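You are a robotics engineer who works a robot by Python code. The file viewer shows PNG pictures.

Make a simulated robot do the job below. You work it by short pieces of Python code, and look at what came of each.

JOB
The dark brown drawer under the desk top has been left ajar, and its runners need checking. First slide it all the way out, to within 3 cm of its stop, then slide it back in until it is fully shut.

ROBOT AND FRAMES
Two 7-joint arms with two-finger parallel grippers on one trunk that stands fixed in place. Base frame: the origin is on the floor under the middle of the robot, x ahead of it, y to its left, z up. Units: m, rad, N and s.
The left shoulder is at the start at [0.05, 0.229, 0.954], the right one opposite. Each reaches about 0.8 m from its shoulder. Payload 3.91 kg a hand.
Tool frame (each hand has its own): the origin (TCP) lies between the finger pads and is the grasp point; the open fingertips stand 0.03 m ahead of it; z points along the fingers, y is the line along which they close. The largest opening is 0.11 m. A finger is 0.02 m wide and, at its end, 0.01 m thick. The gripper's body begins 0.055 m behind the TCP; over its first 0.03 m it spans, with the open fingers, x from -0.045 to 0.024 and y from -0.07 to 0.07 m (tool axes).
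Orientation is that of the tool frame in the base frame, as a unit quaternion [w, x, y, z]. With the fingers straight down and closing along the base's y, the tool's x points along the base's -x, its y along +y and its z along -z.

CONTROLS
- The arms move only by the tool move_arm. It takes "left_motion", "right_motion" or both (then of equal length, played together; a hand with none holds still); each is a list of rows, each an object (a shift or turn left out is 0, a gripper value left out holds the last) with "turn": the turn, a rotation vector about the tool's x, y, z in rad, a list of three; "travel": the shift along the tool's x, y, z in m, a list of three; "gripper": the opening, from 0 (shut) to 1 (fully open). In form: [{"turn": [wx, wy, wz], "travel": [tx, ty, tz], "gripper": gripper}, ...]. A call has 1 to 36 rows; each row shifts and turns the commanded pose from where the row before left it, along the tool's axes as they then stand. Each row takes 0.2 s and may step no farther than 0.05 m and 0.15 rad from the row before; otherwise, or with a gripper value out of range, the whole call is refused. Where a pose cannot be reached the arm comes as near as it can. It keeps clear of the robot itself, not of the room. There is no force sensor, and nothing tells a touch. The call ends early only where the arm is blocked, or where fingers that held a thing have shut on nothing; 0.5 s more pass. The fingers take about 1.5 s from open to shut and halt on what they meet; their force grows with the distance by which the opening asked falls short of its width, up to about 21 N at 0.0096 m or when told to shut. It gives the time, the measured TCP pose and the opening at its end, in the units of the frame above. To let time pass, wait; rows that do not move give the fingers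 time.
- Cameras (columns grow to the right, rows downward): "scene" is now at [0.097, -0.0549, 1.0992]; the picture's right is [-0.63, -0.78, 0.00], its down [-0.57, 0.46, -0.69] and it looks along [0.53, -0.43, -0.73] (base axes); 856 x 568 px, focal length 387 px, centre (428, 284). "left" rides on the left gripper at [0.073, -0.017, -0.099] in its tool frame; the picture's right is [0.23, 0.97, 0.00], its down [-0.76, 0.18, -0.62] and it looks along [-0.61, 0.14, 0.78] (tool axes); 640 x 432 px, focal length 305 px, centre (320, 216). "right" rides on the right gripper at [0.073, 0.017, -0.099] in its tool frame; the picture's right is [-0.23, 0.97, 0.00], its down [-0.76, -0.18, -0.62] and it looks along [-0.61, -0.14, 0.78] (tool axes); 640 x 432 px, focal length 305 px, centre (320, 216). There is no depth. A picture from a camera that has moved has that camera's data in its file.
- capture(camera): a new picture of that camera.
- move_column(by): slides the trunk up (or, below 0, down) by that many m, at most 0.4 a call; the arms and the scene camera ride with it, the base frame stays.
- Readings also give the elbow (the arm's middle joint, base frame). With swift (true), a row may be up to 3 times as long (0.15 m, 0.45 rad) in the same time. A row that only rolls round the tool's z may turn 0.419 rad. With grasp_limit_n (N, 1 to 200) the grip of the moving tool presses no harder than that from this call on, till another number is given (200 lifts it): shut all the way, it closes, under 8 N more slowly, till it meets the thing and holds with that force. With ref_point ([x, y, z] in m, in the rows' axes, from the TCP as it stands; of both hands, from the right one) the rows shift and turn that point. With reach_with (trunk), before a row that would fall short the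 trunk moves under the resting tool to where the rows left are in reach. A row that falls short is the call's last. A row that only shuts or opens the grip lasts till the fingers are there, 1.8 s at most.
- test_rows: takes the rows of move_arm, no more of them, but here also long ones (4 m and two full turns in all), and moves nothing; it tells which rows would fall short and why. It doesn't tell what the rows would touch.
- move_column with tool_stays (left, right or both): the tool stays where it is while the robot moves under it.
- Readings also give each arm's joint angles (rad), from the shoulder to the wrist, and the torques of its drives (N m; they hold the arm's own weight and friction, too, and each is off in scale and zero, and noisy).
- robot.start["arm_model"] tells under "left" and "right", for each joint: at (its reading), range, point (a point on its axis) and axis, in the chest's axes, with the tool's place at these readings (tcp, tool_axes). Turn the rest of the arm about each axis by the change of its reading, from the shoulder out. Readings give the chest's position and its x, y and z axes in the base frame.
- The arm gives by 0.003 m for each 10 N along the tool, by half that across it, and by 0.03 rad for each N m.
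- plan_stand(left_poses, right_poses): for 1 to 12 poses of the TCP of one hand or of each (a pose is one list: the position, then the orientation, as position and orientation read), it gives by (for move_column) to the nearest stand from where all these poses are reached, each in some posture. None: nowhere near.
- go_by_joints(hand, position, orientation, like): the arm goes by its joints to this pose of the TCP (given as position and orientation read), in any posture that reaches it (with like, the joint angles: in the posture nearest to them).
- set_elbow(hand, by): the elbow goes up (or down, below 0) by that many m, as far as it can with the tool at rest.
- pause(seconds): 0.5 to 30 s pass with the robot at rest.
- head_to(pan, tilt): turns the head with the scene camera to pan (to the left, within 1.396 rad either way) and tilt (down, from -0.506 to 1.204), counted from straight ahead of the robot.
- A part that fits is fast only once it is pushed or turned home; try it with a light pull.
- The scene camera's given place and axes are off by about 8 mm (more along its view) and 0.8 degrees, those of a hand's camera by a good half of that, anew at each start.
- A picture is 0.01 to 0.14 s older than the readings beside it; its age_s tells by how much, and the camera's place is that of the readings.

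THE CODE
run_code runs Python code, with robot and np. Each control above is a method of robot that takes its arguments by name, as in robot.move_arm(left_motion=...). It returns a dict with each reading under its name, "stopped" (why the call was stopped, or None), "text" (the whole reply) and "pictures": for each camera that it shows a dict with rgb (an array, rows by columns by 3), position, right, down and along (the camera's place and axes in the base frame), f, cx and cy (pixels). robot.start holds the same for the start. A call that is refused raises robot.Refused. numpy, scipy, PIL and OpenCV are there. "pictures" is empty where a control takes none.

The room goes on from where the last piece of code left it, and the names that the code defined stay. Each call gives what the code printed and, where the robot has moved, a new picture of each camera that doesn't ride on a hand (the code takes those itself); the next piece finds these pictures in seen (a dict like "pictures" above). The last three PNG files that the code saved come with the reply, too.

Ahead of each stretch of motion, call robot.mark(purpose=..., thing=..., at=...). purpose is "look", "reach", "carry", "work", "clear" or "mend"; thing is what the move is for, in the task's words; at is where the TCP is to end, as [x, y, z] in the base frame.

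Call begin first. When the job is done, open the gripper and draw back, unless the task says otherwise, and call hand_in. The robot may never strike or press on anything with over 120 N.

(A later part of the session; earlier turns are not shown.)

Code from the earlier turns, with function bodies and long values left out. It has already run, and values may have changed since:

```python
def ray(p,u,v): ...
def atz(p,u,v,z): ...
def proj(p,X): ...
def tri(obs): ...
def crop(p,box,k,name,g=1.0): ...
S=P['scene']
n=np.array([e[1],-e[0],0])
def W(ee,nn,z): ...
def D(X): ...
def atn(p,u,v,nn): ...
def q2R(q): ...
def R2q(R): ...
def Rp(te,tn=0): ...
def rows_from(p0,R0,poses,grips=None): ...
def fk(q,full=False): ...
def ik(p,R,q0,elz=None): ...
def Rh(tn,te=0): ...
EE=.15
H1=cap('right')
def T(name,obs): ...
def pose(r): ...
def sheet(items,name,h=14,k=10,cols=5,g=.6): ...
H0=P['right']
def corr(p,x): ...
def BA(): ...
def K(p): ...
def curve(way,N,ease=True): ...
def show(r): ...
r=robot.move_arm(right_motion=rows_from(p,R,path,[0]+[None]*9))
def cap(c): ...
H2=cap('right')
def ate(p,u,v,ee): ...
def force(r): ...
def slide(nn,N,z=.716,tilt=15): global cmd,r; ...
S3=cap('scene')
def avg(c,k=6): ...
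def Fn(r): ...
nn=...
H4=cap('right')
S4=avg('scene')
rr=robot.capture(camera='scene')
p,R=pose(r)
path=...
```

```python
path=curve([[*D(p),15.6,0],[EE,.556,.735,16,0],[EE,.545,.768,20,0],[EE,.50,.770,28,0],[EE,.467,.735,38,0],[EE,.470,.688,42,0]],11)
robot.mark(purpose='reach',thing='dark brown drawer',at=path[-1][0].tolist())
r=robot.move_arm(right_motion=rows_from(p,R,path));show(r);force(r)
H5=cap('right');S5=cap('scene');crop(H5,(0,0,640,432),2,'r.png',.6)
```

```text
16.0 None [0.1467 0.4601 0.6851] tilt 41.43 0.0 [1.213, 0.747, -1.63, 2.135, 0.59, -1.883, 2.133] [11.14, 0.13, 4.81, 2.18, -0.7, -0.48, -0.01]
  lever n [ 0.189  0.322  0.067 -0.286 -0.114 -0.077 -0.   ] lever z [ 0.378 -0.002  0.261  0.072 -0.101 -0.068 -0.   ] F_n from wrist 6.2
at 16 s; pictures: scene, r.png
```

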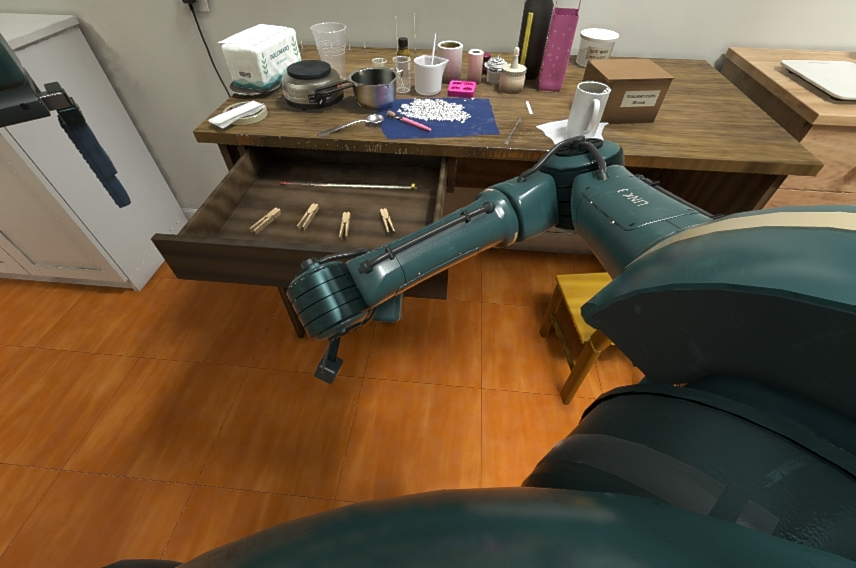

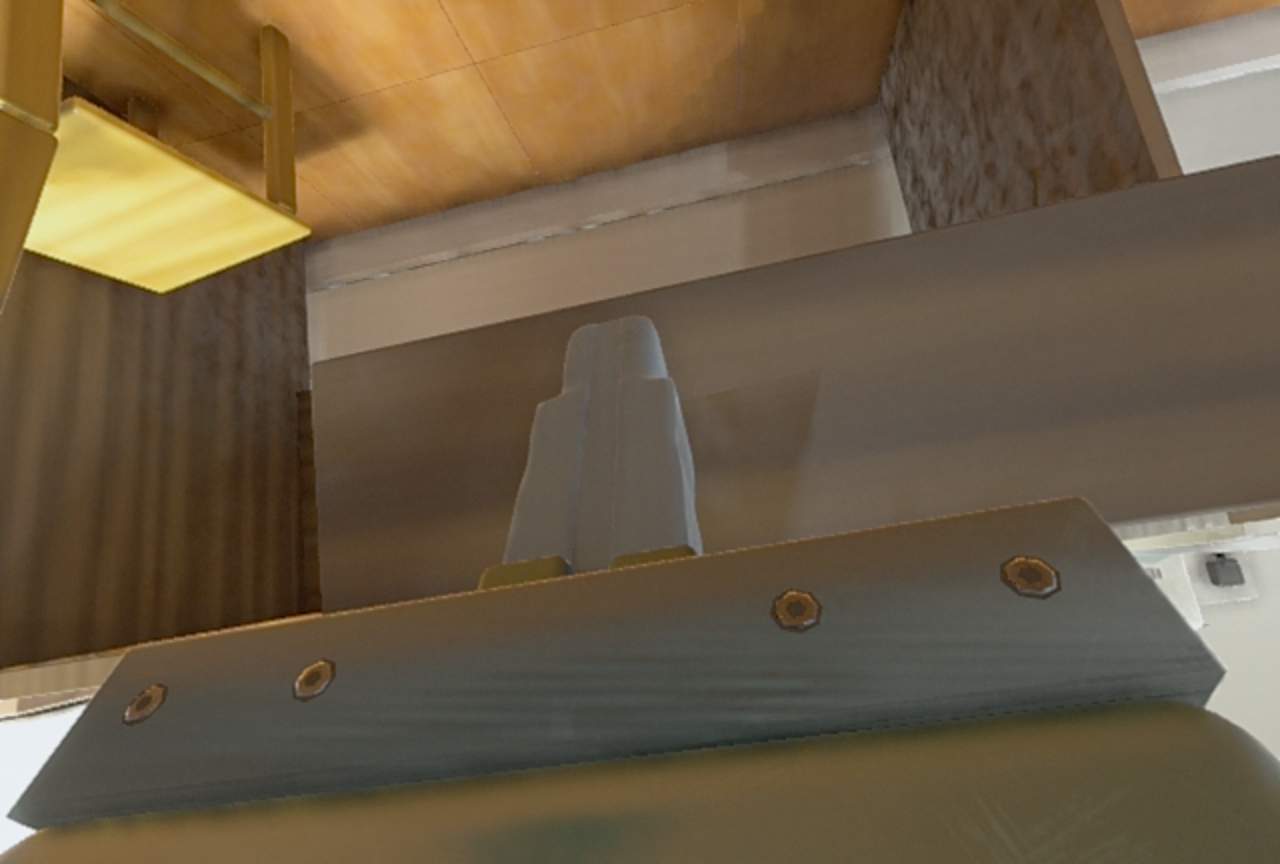

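```python
T('rail',[(K(H2),159.5,270.5),(K(H0),271.5,268.5),(K(S3),454,193)])
sheet([(H2,159.5,270.5),(H0,271.5,268.5),(S3,454,193),(H1,237,195),(S5,453,193)],'a.png',g=.5)
print(D(atn(K(H5),156,181.5,.513)))
for uv in [(236.5,145),(240,156),(244.5,146),(217.5,144),(226.5,145)]:print(uv,D(atn(K(S),*uv,.829)))
```

```text
rail [0.0387 0.7938 0.6697] [array([-11. , -49.8]), array([-0.1,  9.7]), array([ 2.4, -9.2])]
[0.038 0.513 0.633]
(236.5, 145) [0.5057 0.829  0.7075]
(240, 156) [0.5072 0.829  0.6823]
(244.5, 146) [0.4887 0.829  0.7063]
(217.5, 144) [0.5474 0.829  0.7073]
(226.5, 145) [0.5281 0.829  0.7062]
at 16 s; pictures: a.png
```

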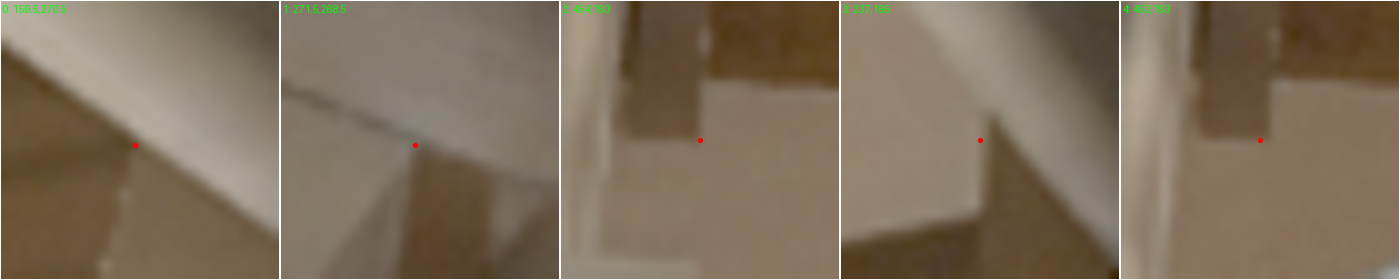

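```python
A=[];b=[]
for p_,u,v in [(H2,159.5,270.5),(H0,271.5,268.5),(S3,454,193),(H1,237.5,195)]:
    d=D(ray(K(p_),u,v))[:2];d/=np.linalg.norm(d);m=np.array([-d[1],d[0]]);A.append(m);b.append(m@D(K(p_)['position'])[:2])
x=np.linalg.lstsq(np.array(A),np.array(b),rcond=None)[0];print(x,np.array(A)@x-b,D(atn(K(S3),454,193,x[1])))
```

```text
[0.0425 0.8106] [-0.0002 -0.0001  0.0001  0.0001] [0.0427 0.8106 0.6362]
at 16 s; pictures: none, as the robot has not moved
```

```python
p,R=pose(r);d0=D(p);N=26
t=np.arange(1,N+1)/N;t=.15*t+.85*(3*t*t-2*t**3)
path=[(W(*(d0+(np.array([EE,.771,.678])-d0)*k)),Rh(41.4+(55-41.4)*k)) for k in t]
robot.mark(purpose='work',thing='dark brown drawer',at=path[-1][0].tolist())
r=robot.move_arm(right_motion=rows_from(p,R,path));show(r);force(r)
H6=cap('right');S6=cap('scene');crop(H6,(0,0,640,432),2,'r.png',.6);crop(S6,(180,110,500,240),4,'a.png',.6)
```

```text
21.5 None [0.1517 0.7621 0.6778] tilt 54.14 0.0 [1.29, 0.782, -1.655, 1.218, 0.457, -1.122, 1.667] [20.89, 4.68, 7.23, -5.63, -3.63, 1.14, -0.18]
  lever n [ 0.196  0.322  0.058 -0.306 -0.1   -0.011 -0.   ] lever z [ 0.595  0.057  0.279 -0.022 -0.138 -0.015 -0.   ] F_n from wrist 34.5
at 21 s; pictures: scene, r.png, a.png
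```

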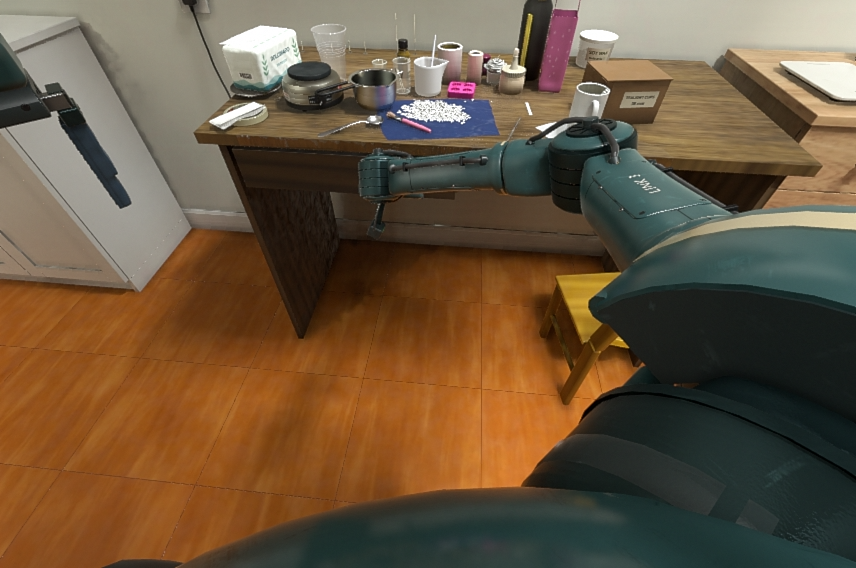

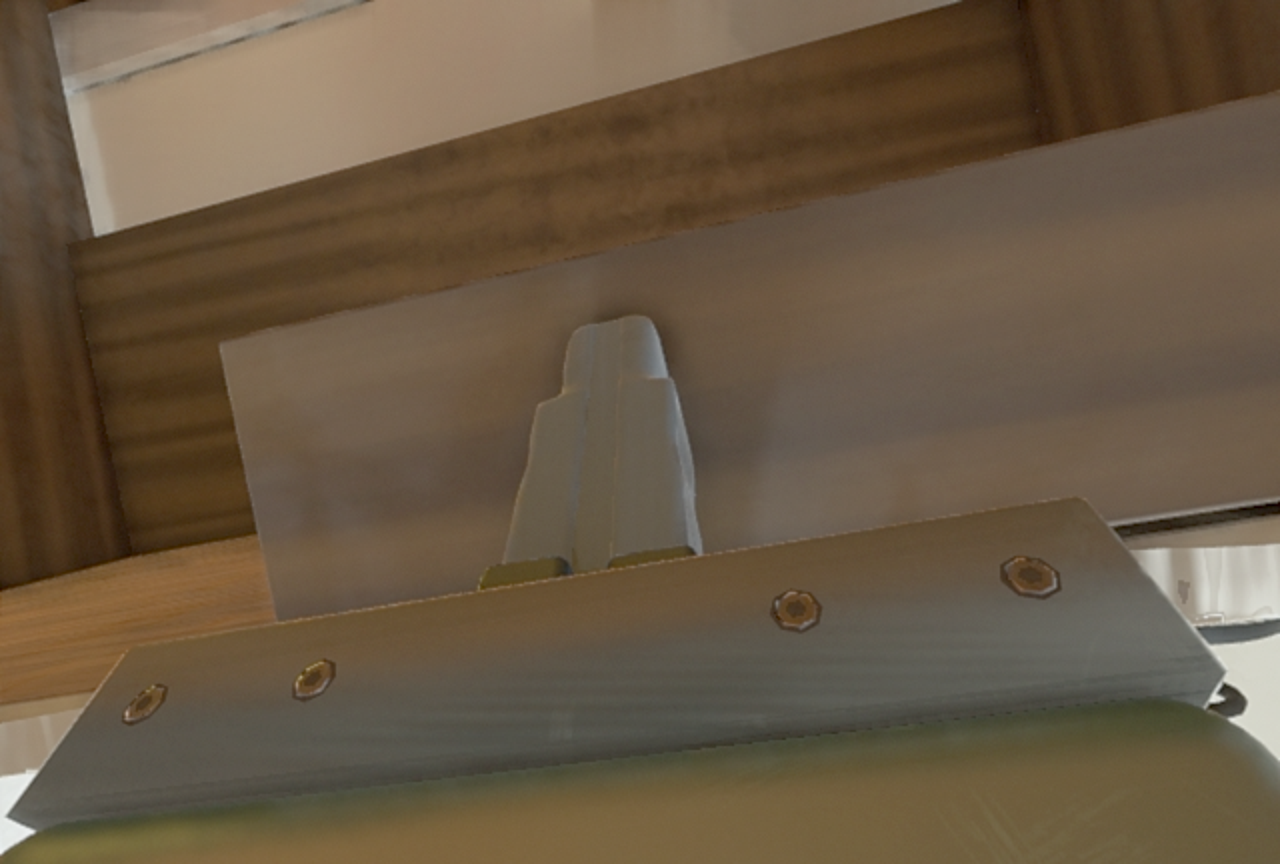

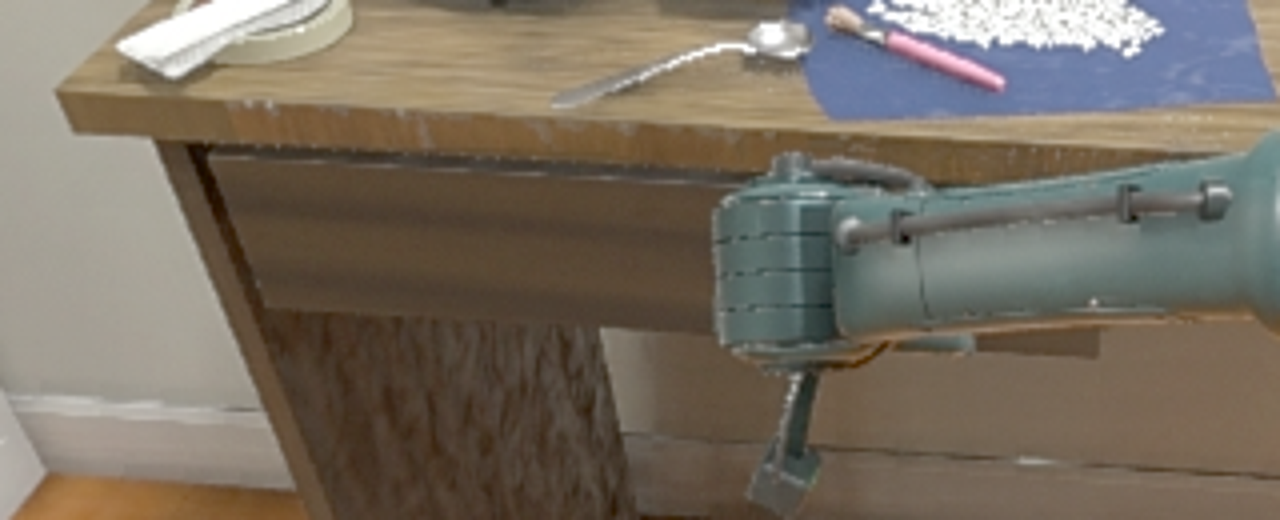

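```python
print(D(ate(K(H6),110,172.5,.039)),D(atz(K(S6),180+1099/4,110+359/4,.633)),D(atz(K(S6),180+207/4,110+157/4,.719)))
p,R=pose(r);print('tip',D(p+R@[-.01,0,.03]),'body',D(p+R@[-.045,0,-.055]))
```

```text
[0.039  0.7969 0.6339] [0.0396 0.7925 0.633 ] [0.4963 0.7936 0.719 ]
tip [0.1518 0.7923 0.6683] body [0.1517 0.7439 0.7465]
at 21 s; pictures: none, as the robot has not moved
```

```python
pc,Rc=path[-1]
back=curve([[*D(pc),55,0],[EE,.71,.688,52,0],[EE,.60,.745,42,0]],9)
robot.mark(purpose='clear',thing='dark brown drawer',at=back[-1][0].tolist())
r=robot.move_arm(right_motion=rows_from(pc,Rc,back,[None,None,1]+[None]*6));show(r)
H7=cap('right');S7=cap('scene');crop(H7,(0,0,640,432),2,'r.png',.6);crop(S7,(180,0,700,240),3,'a.png',.6)
```

```text
23.7 None [0.1511 0.6027 0.745 ] tilt 41.68 0.1099 [1.389, 0.913, -1.553, 1.855, 0.712, -1.614, 1.751] [12.9, -0.06, 5.92, 0.68, -0.69, -0.15, -0.08]
at 24 s; pictures: scene, r.png, a.png
```

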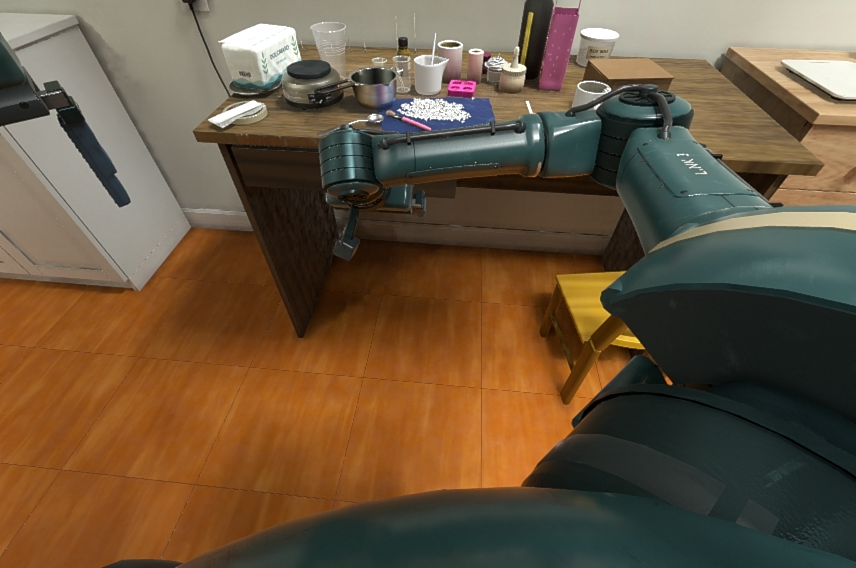

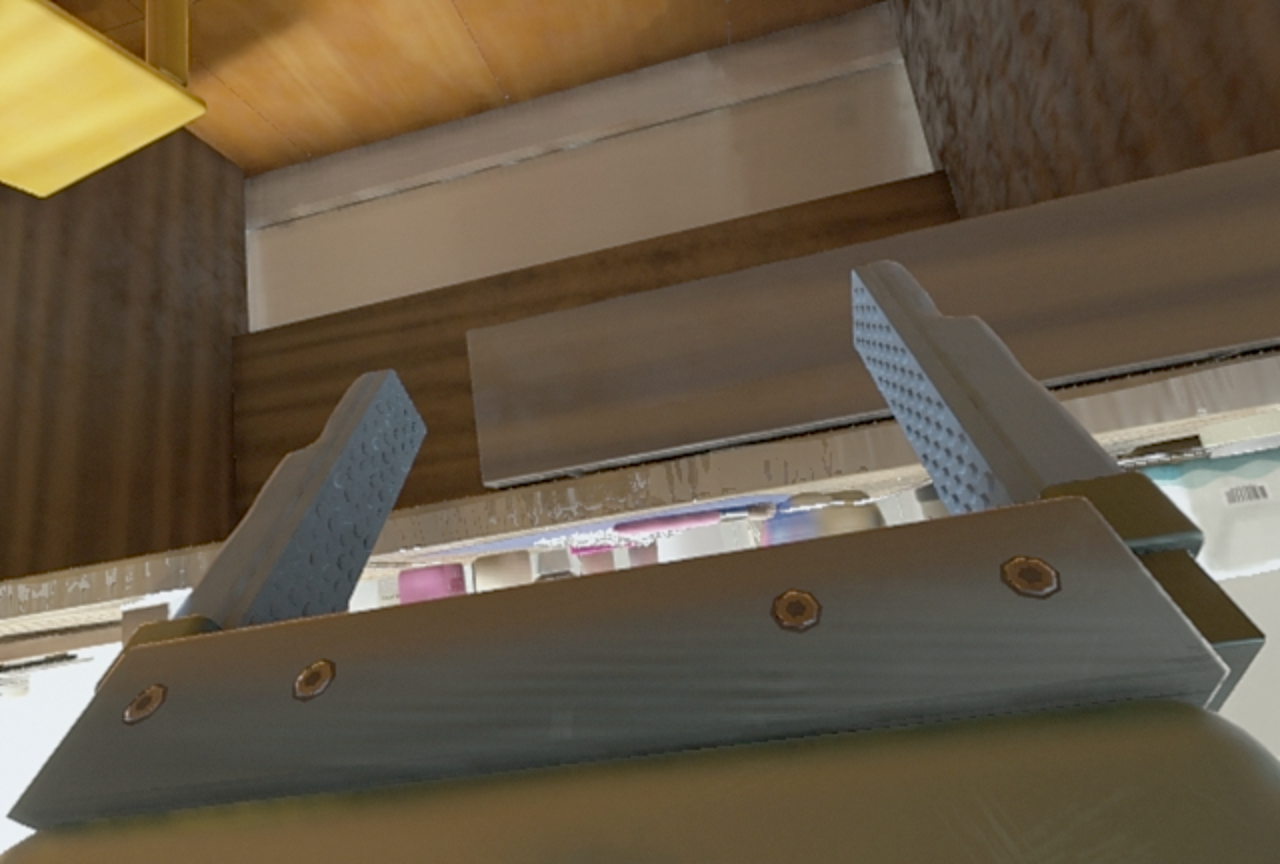

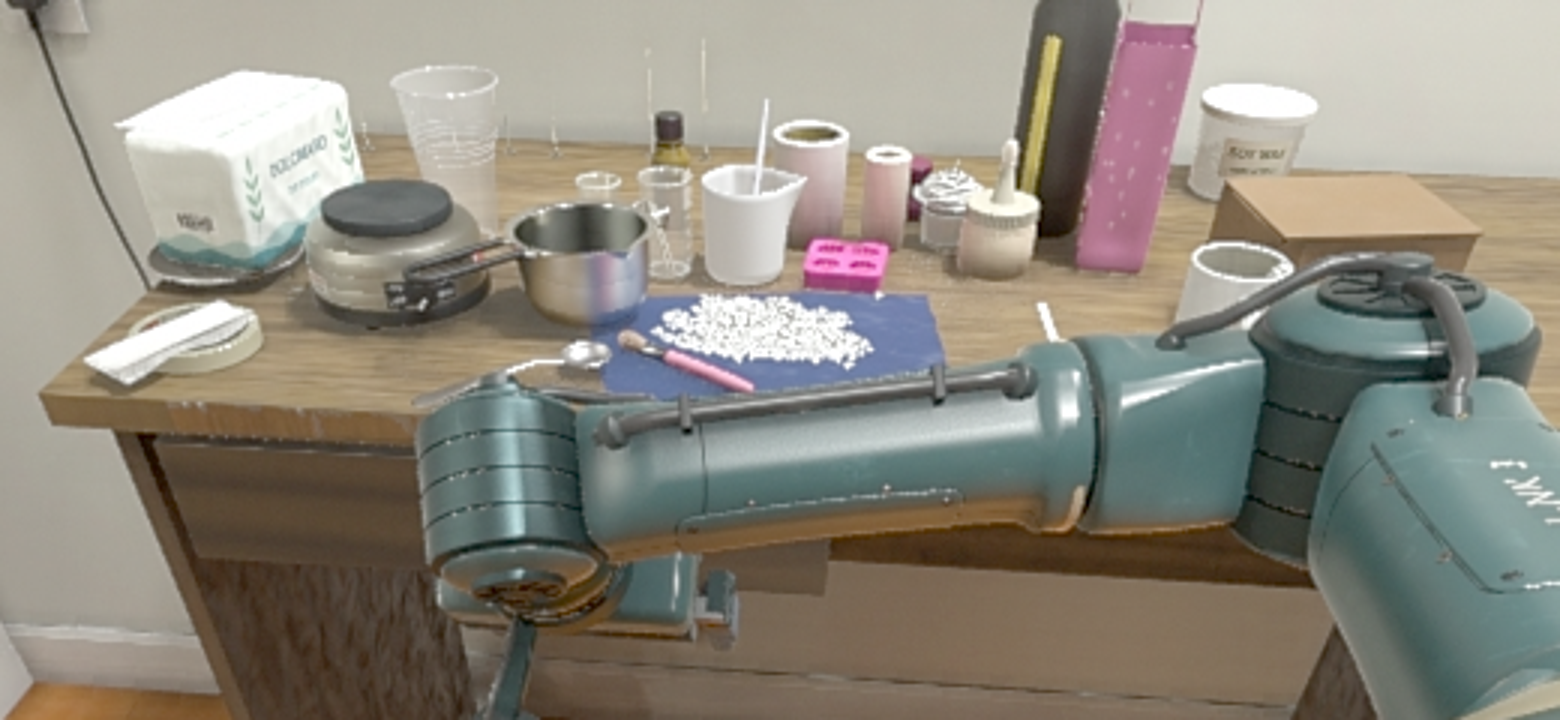

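```python
print(D(ate(K(H7),233.5,165.5,.039)),D(atz(K(H7),233.5,165.5,.6335)),D(atz(K(S7),180+825/3,596/3,.6335)))
```

```text
[0.039  0.7934 0.6331] [0.0394 0.7924 0.6335] [0.0395 0.7921 0.6335]
at 24 s; pictures: none, as the robot has not moved
```

Request:
hand_in()

```text
Handed in.
```

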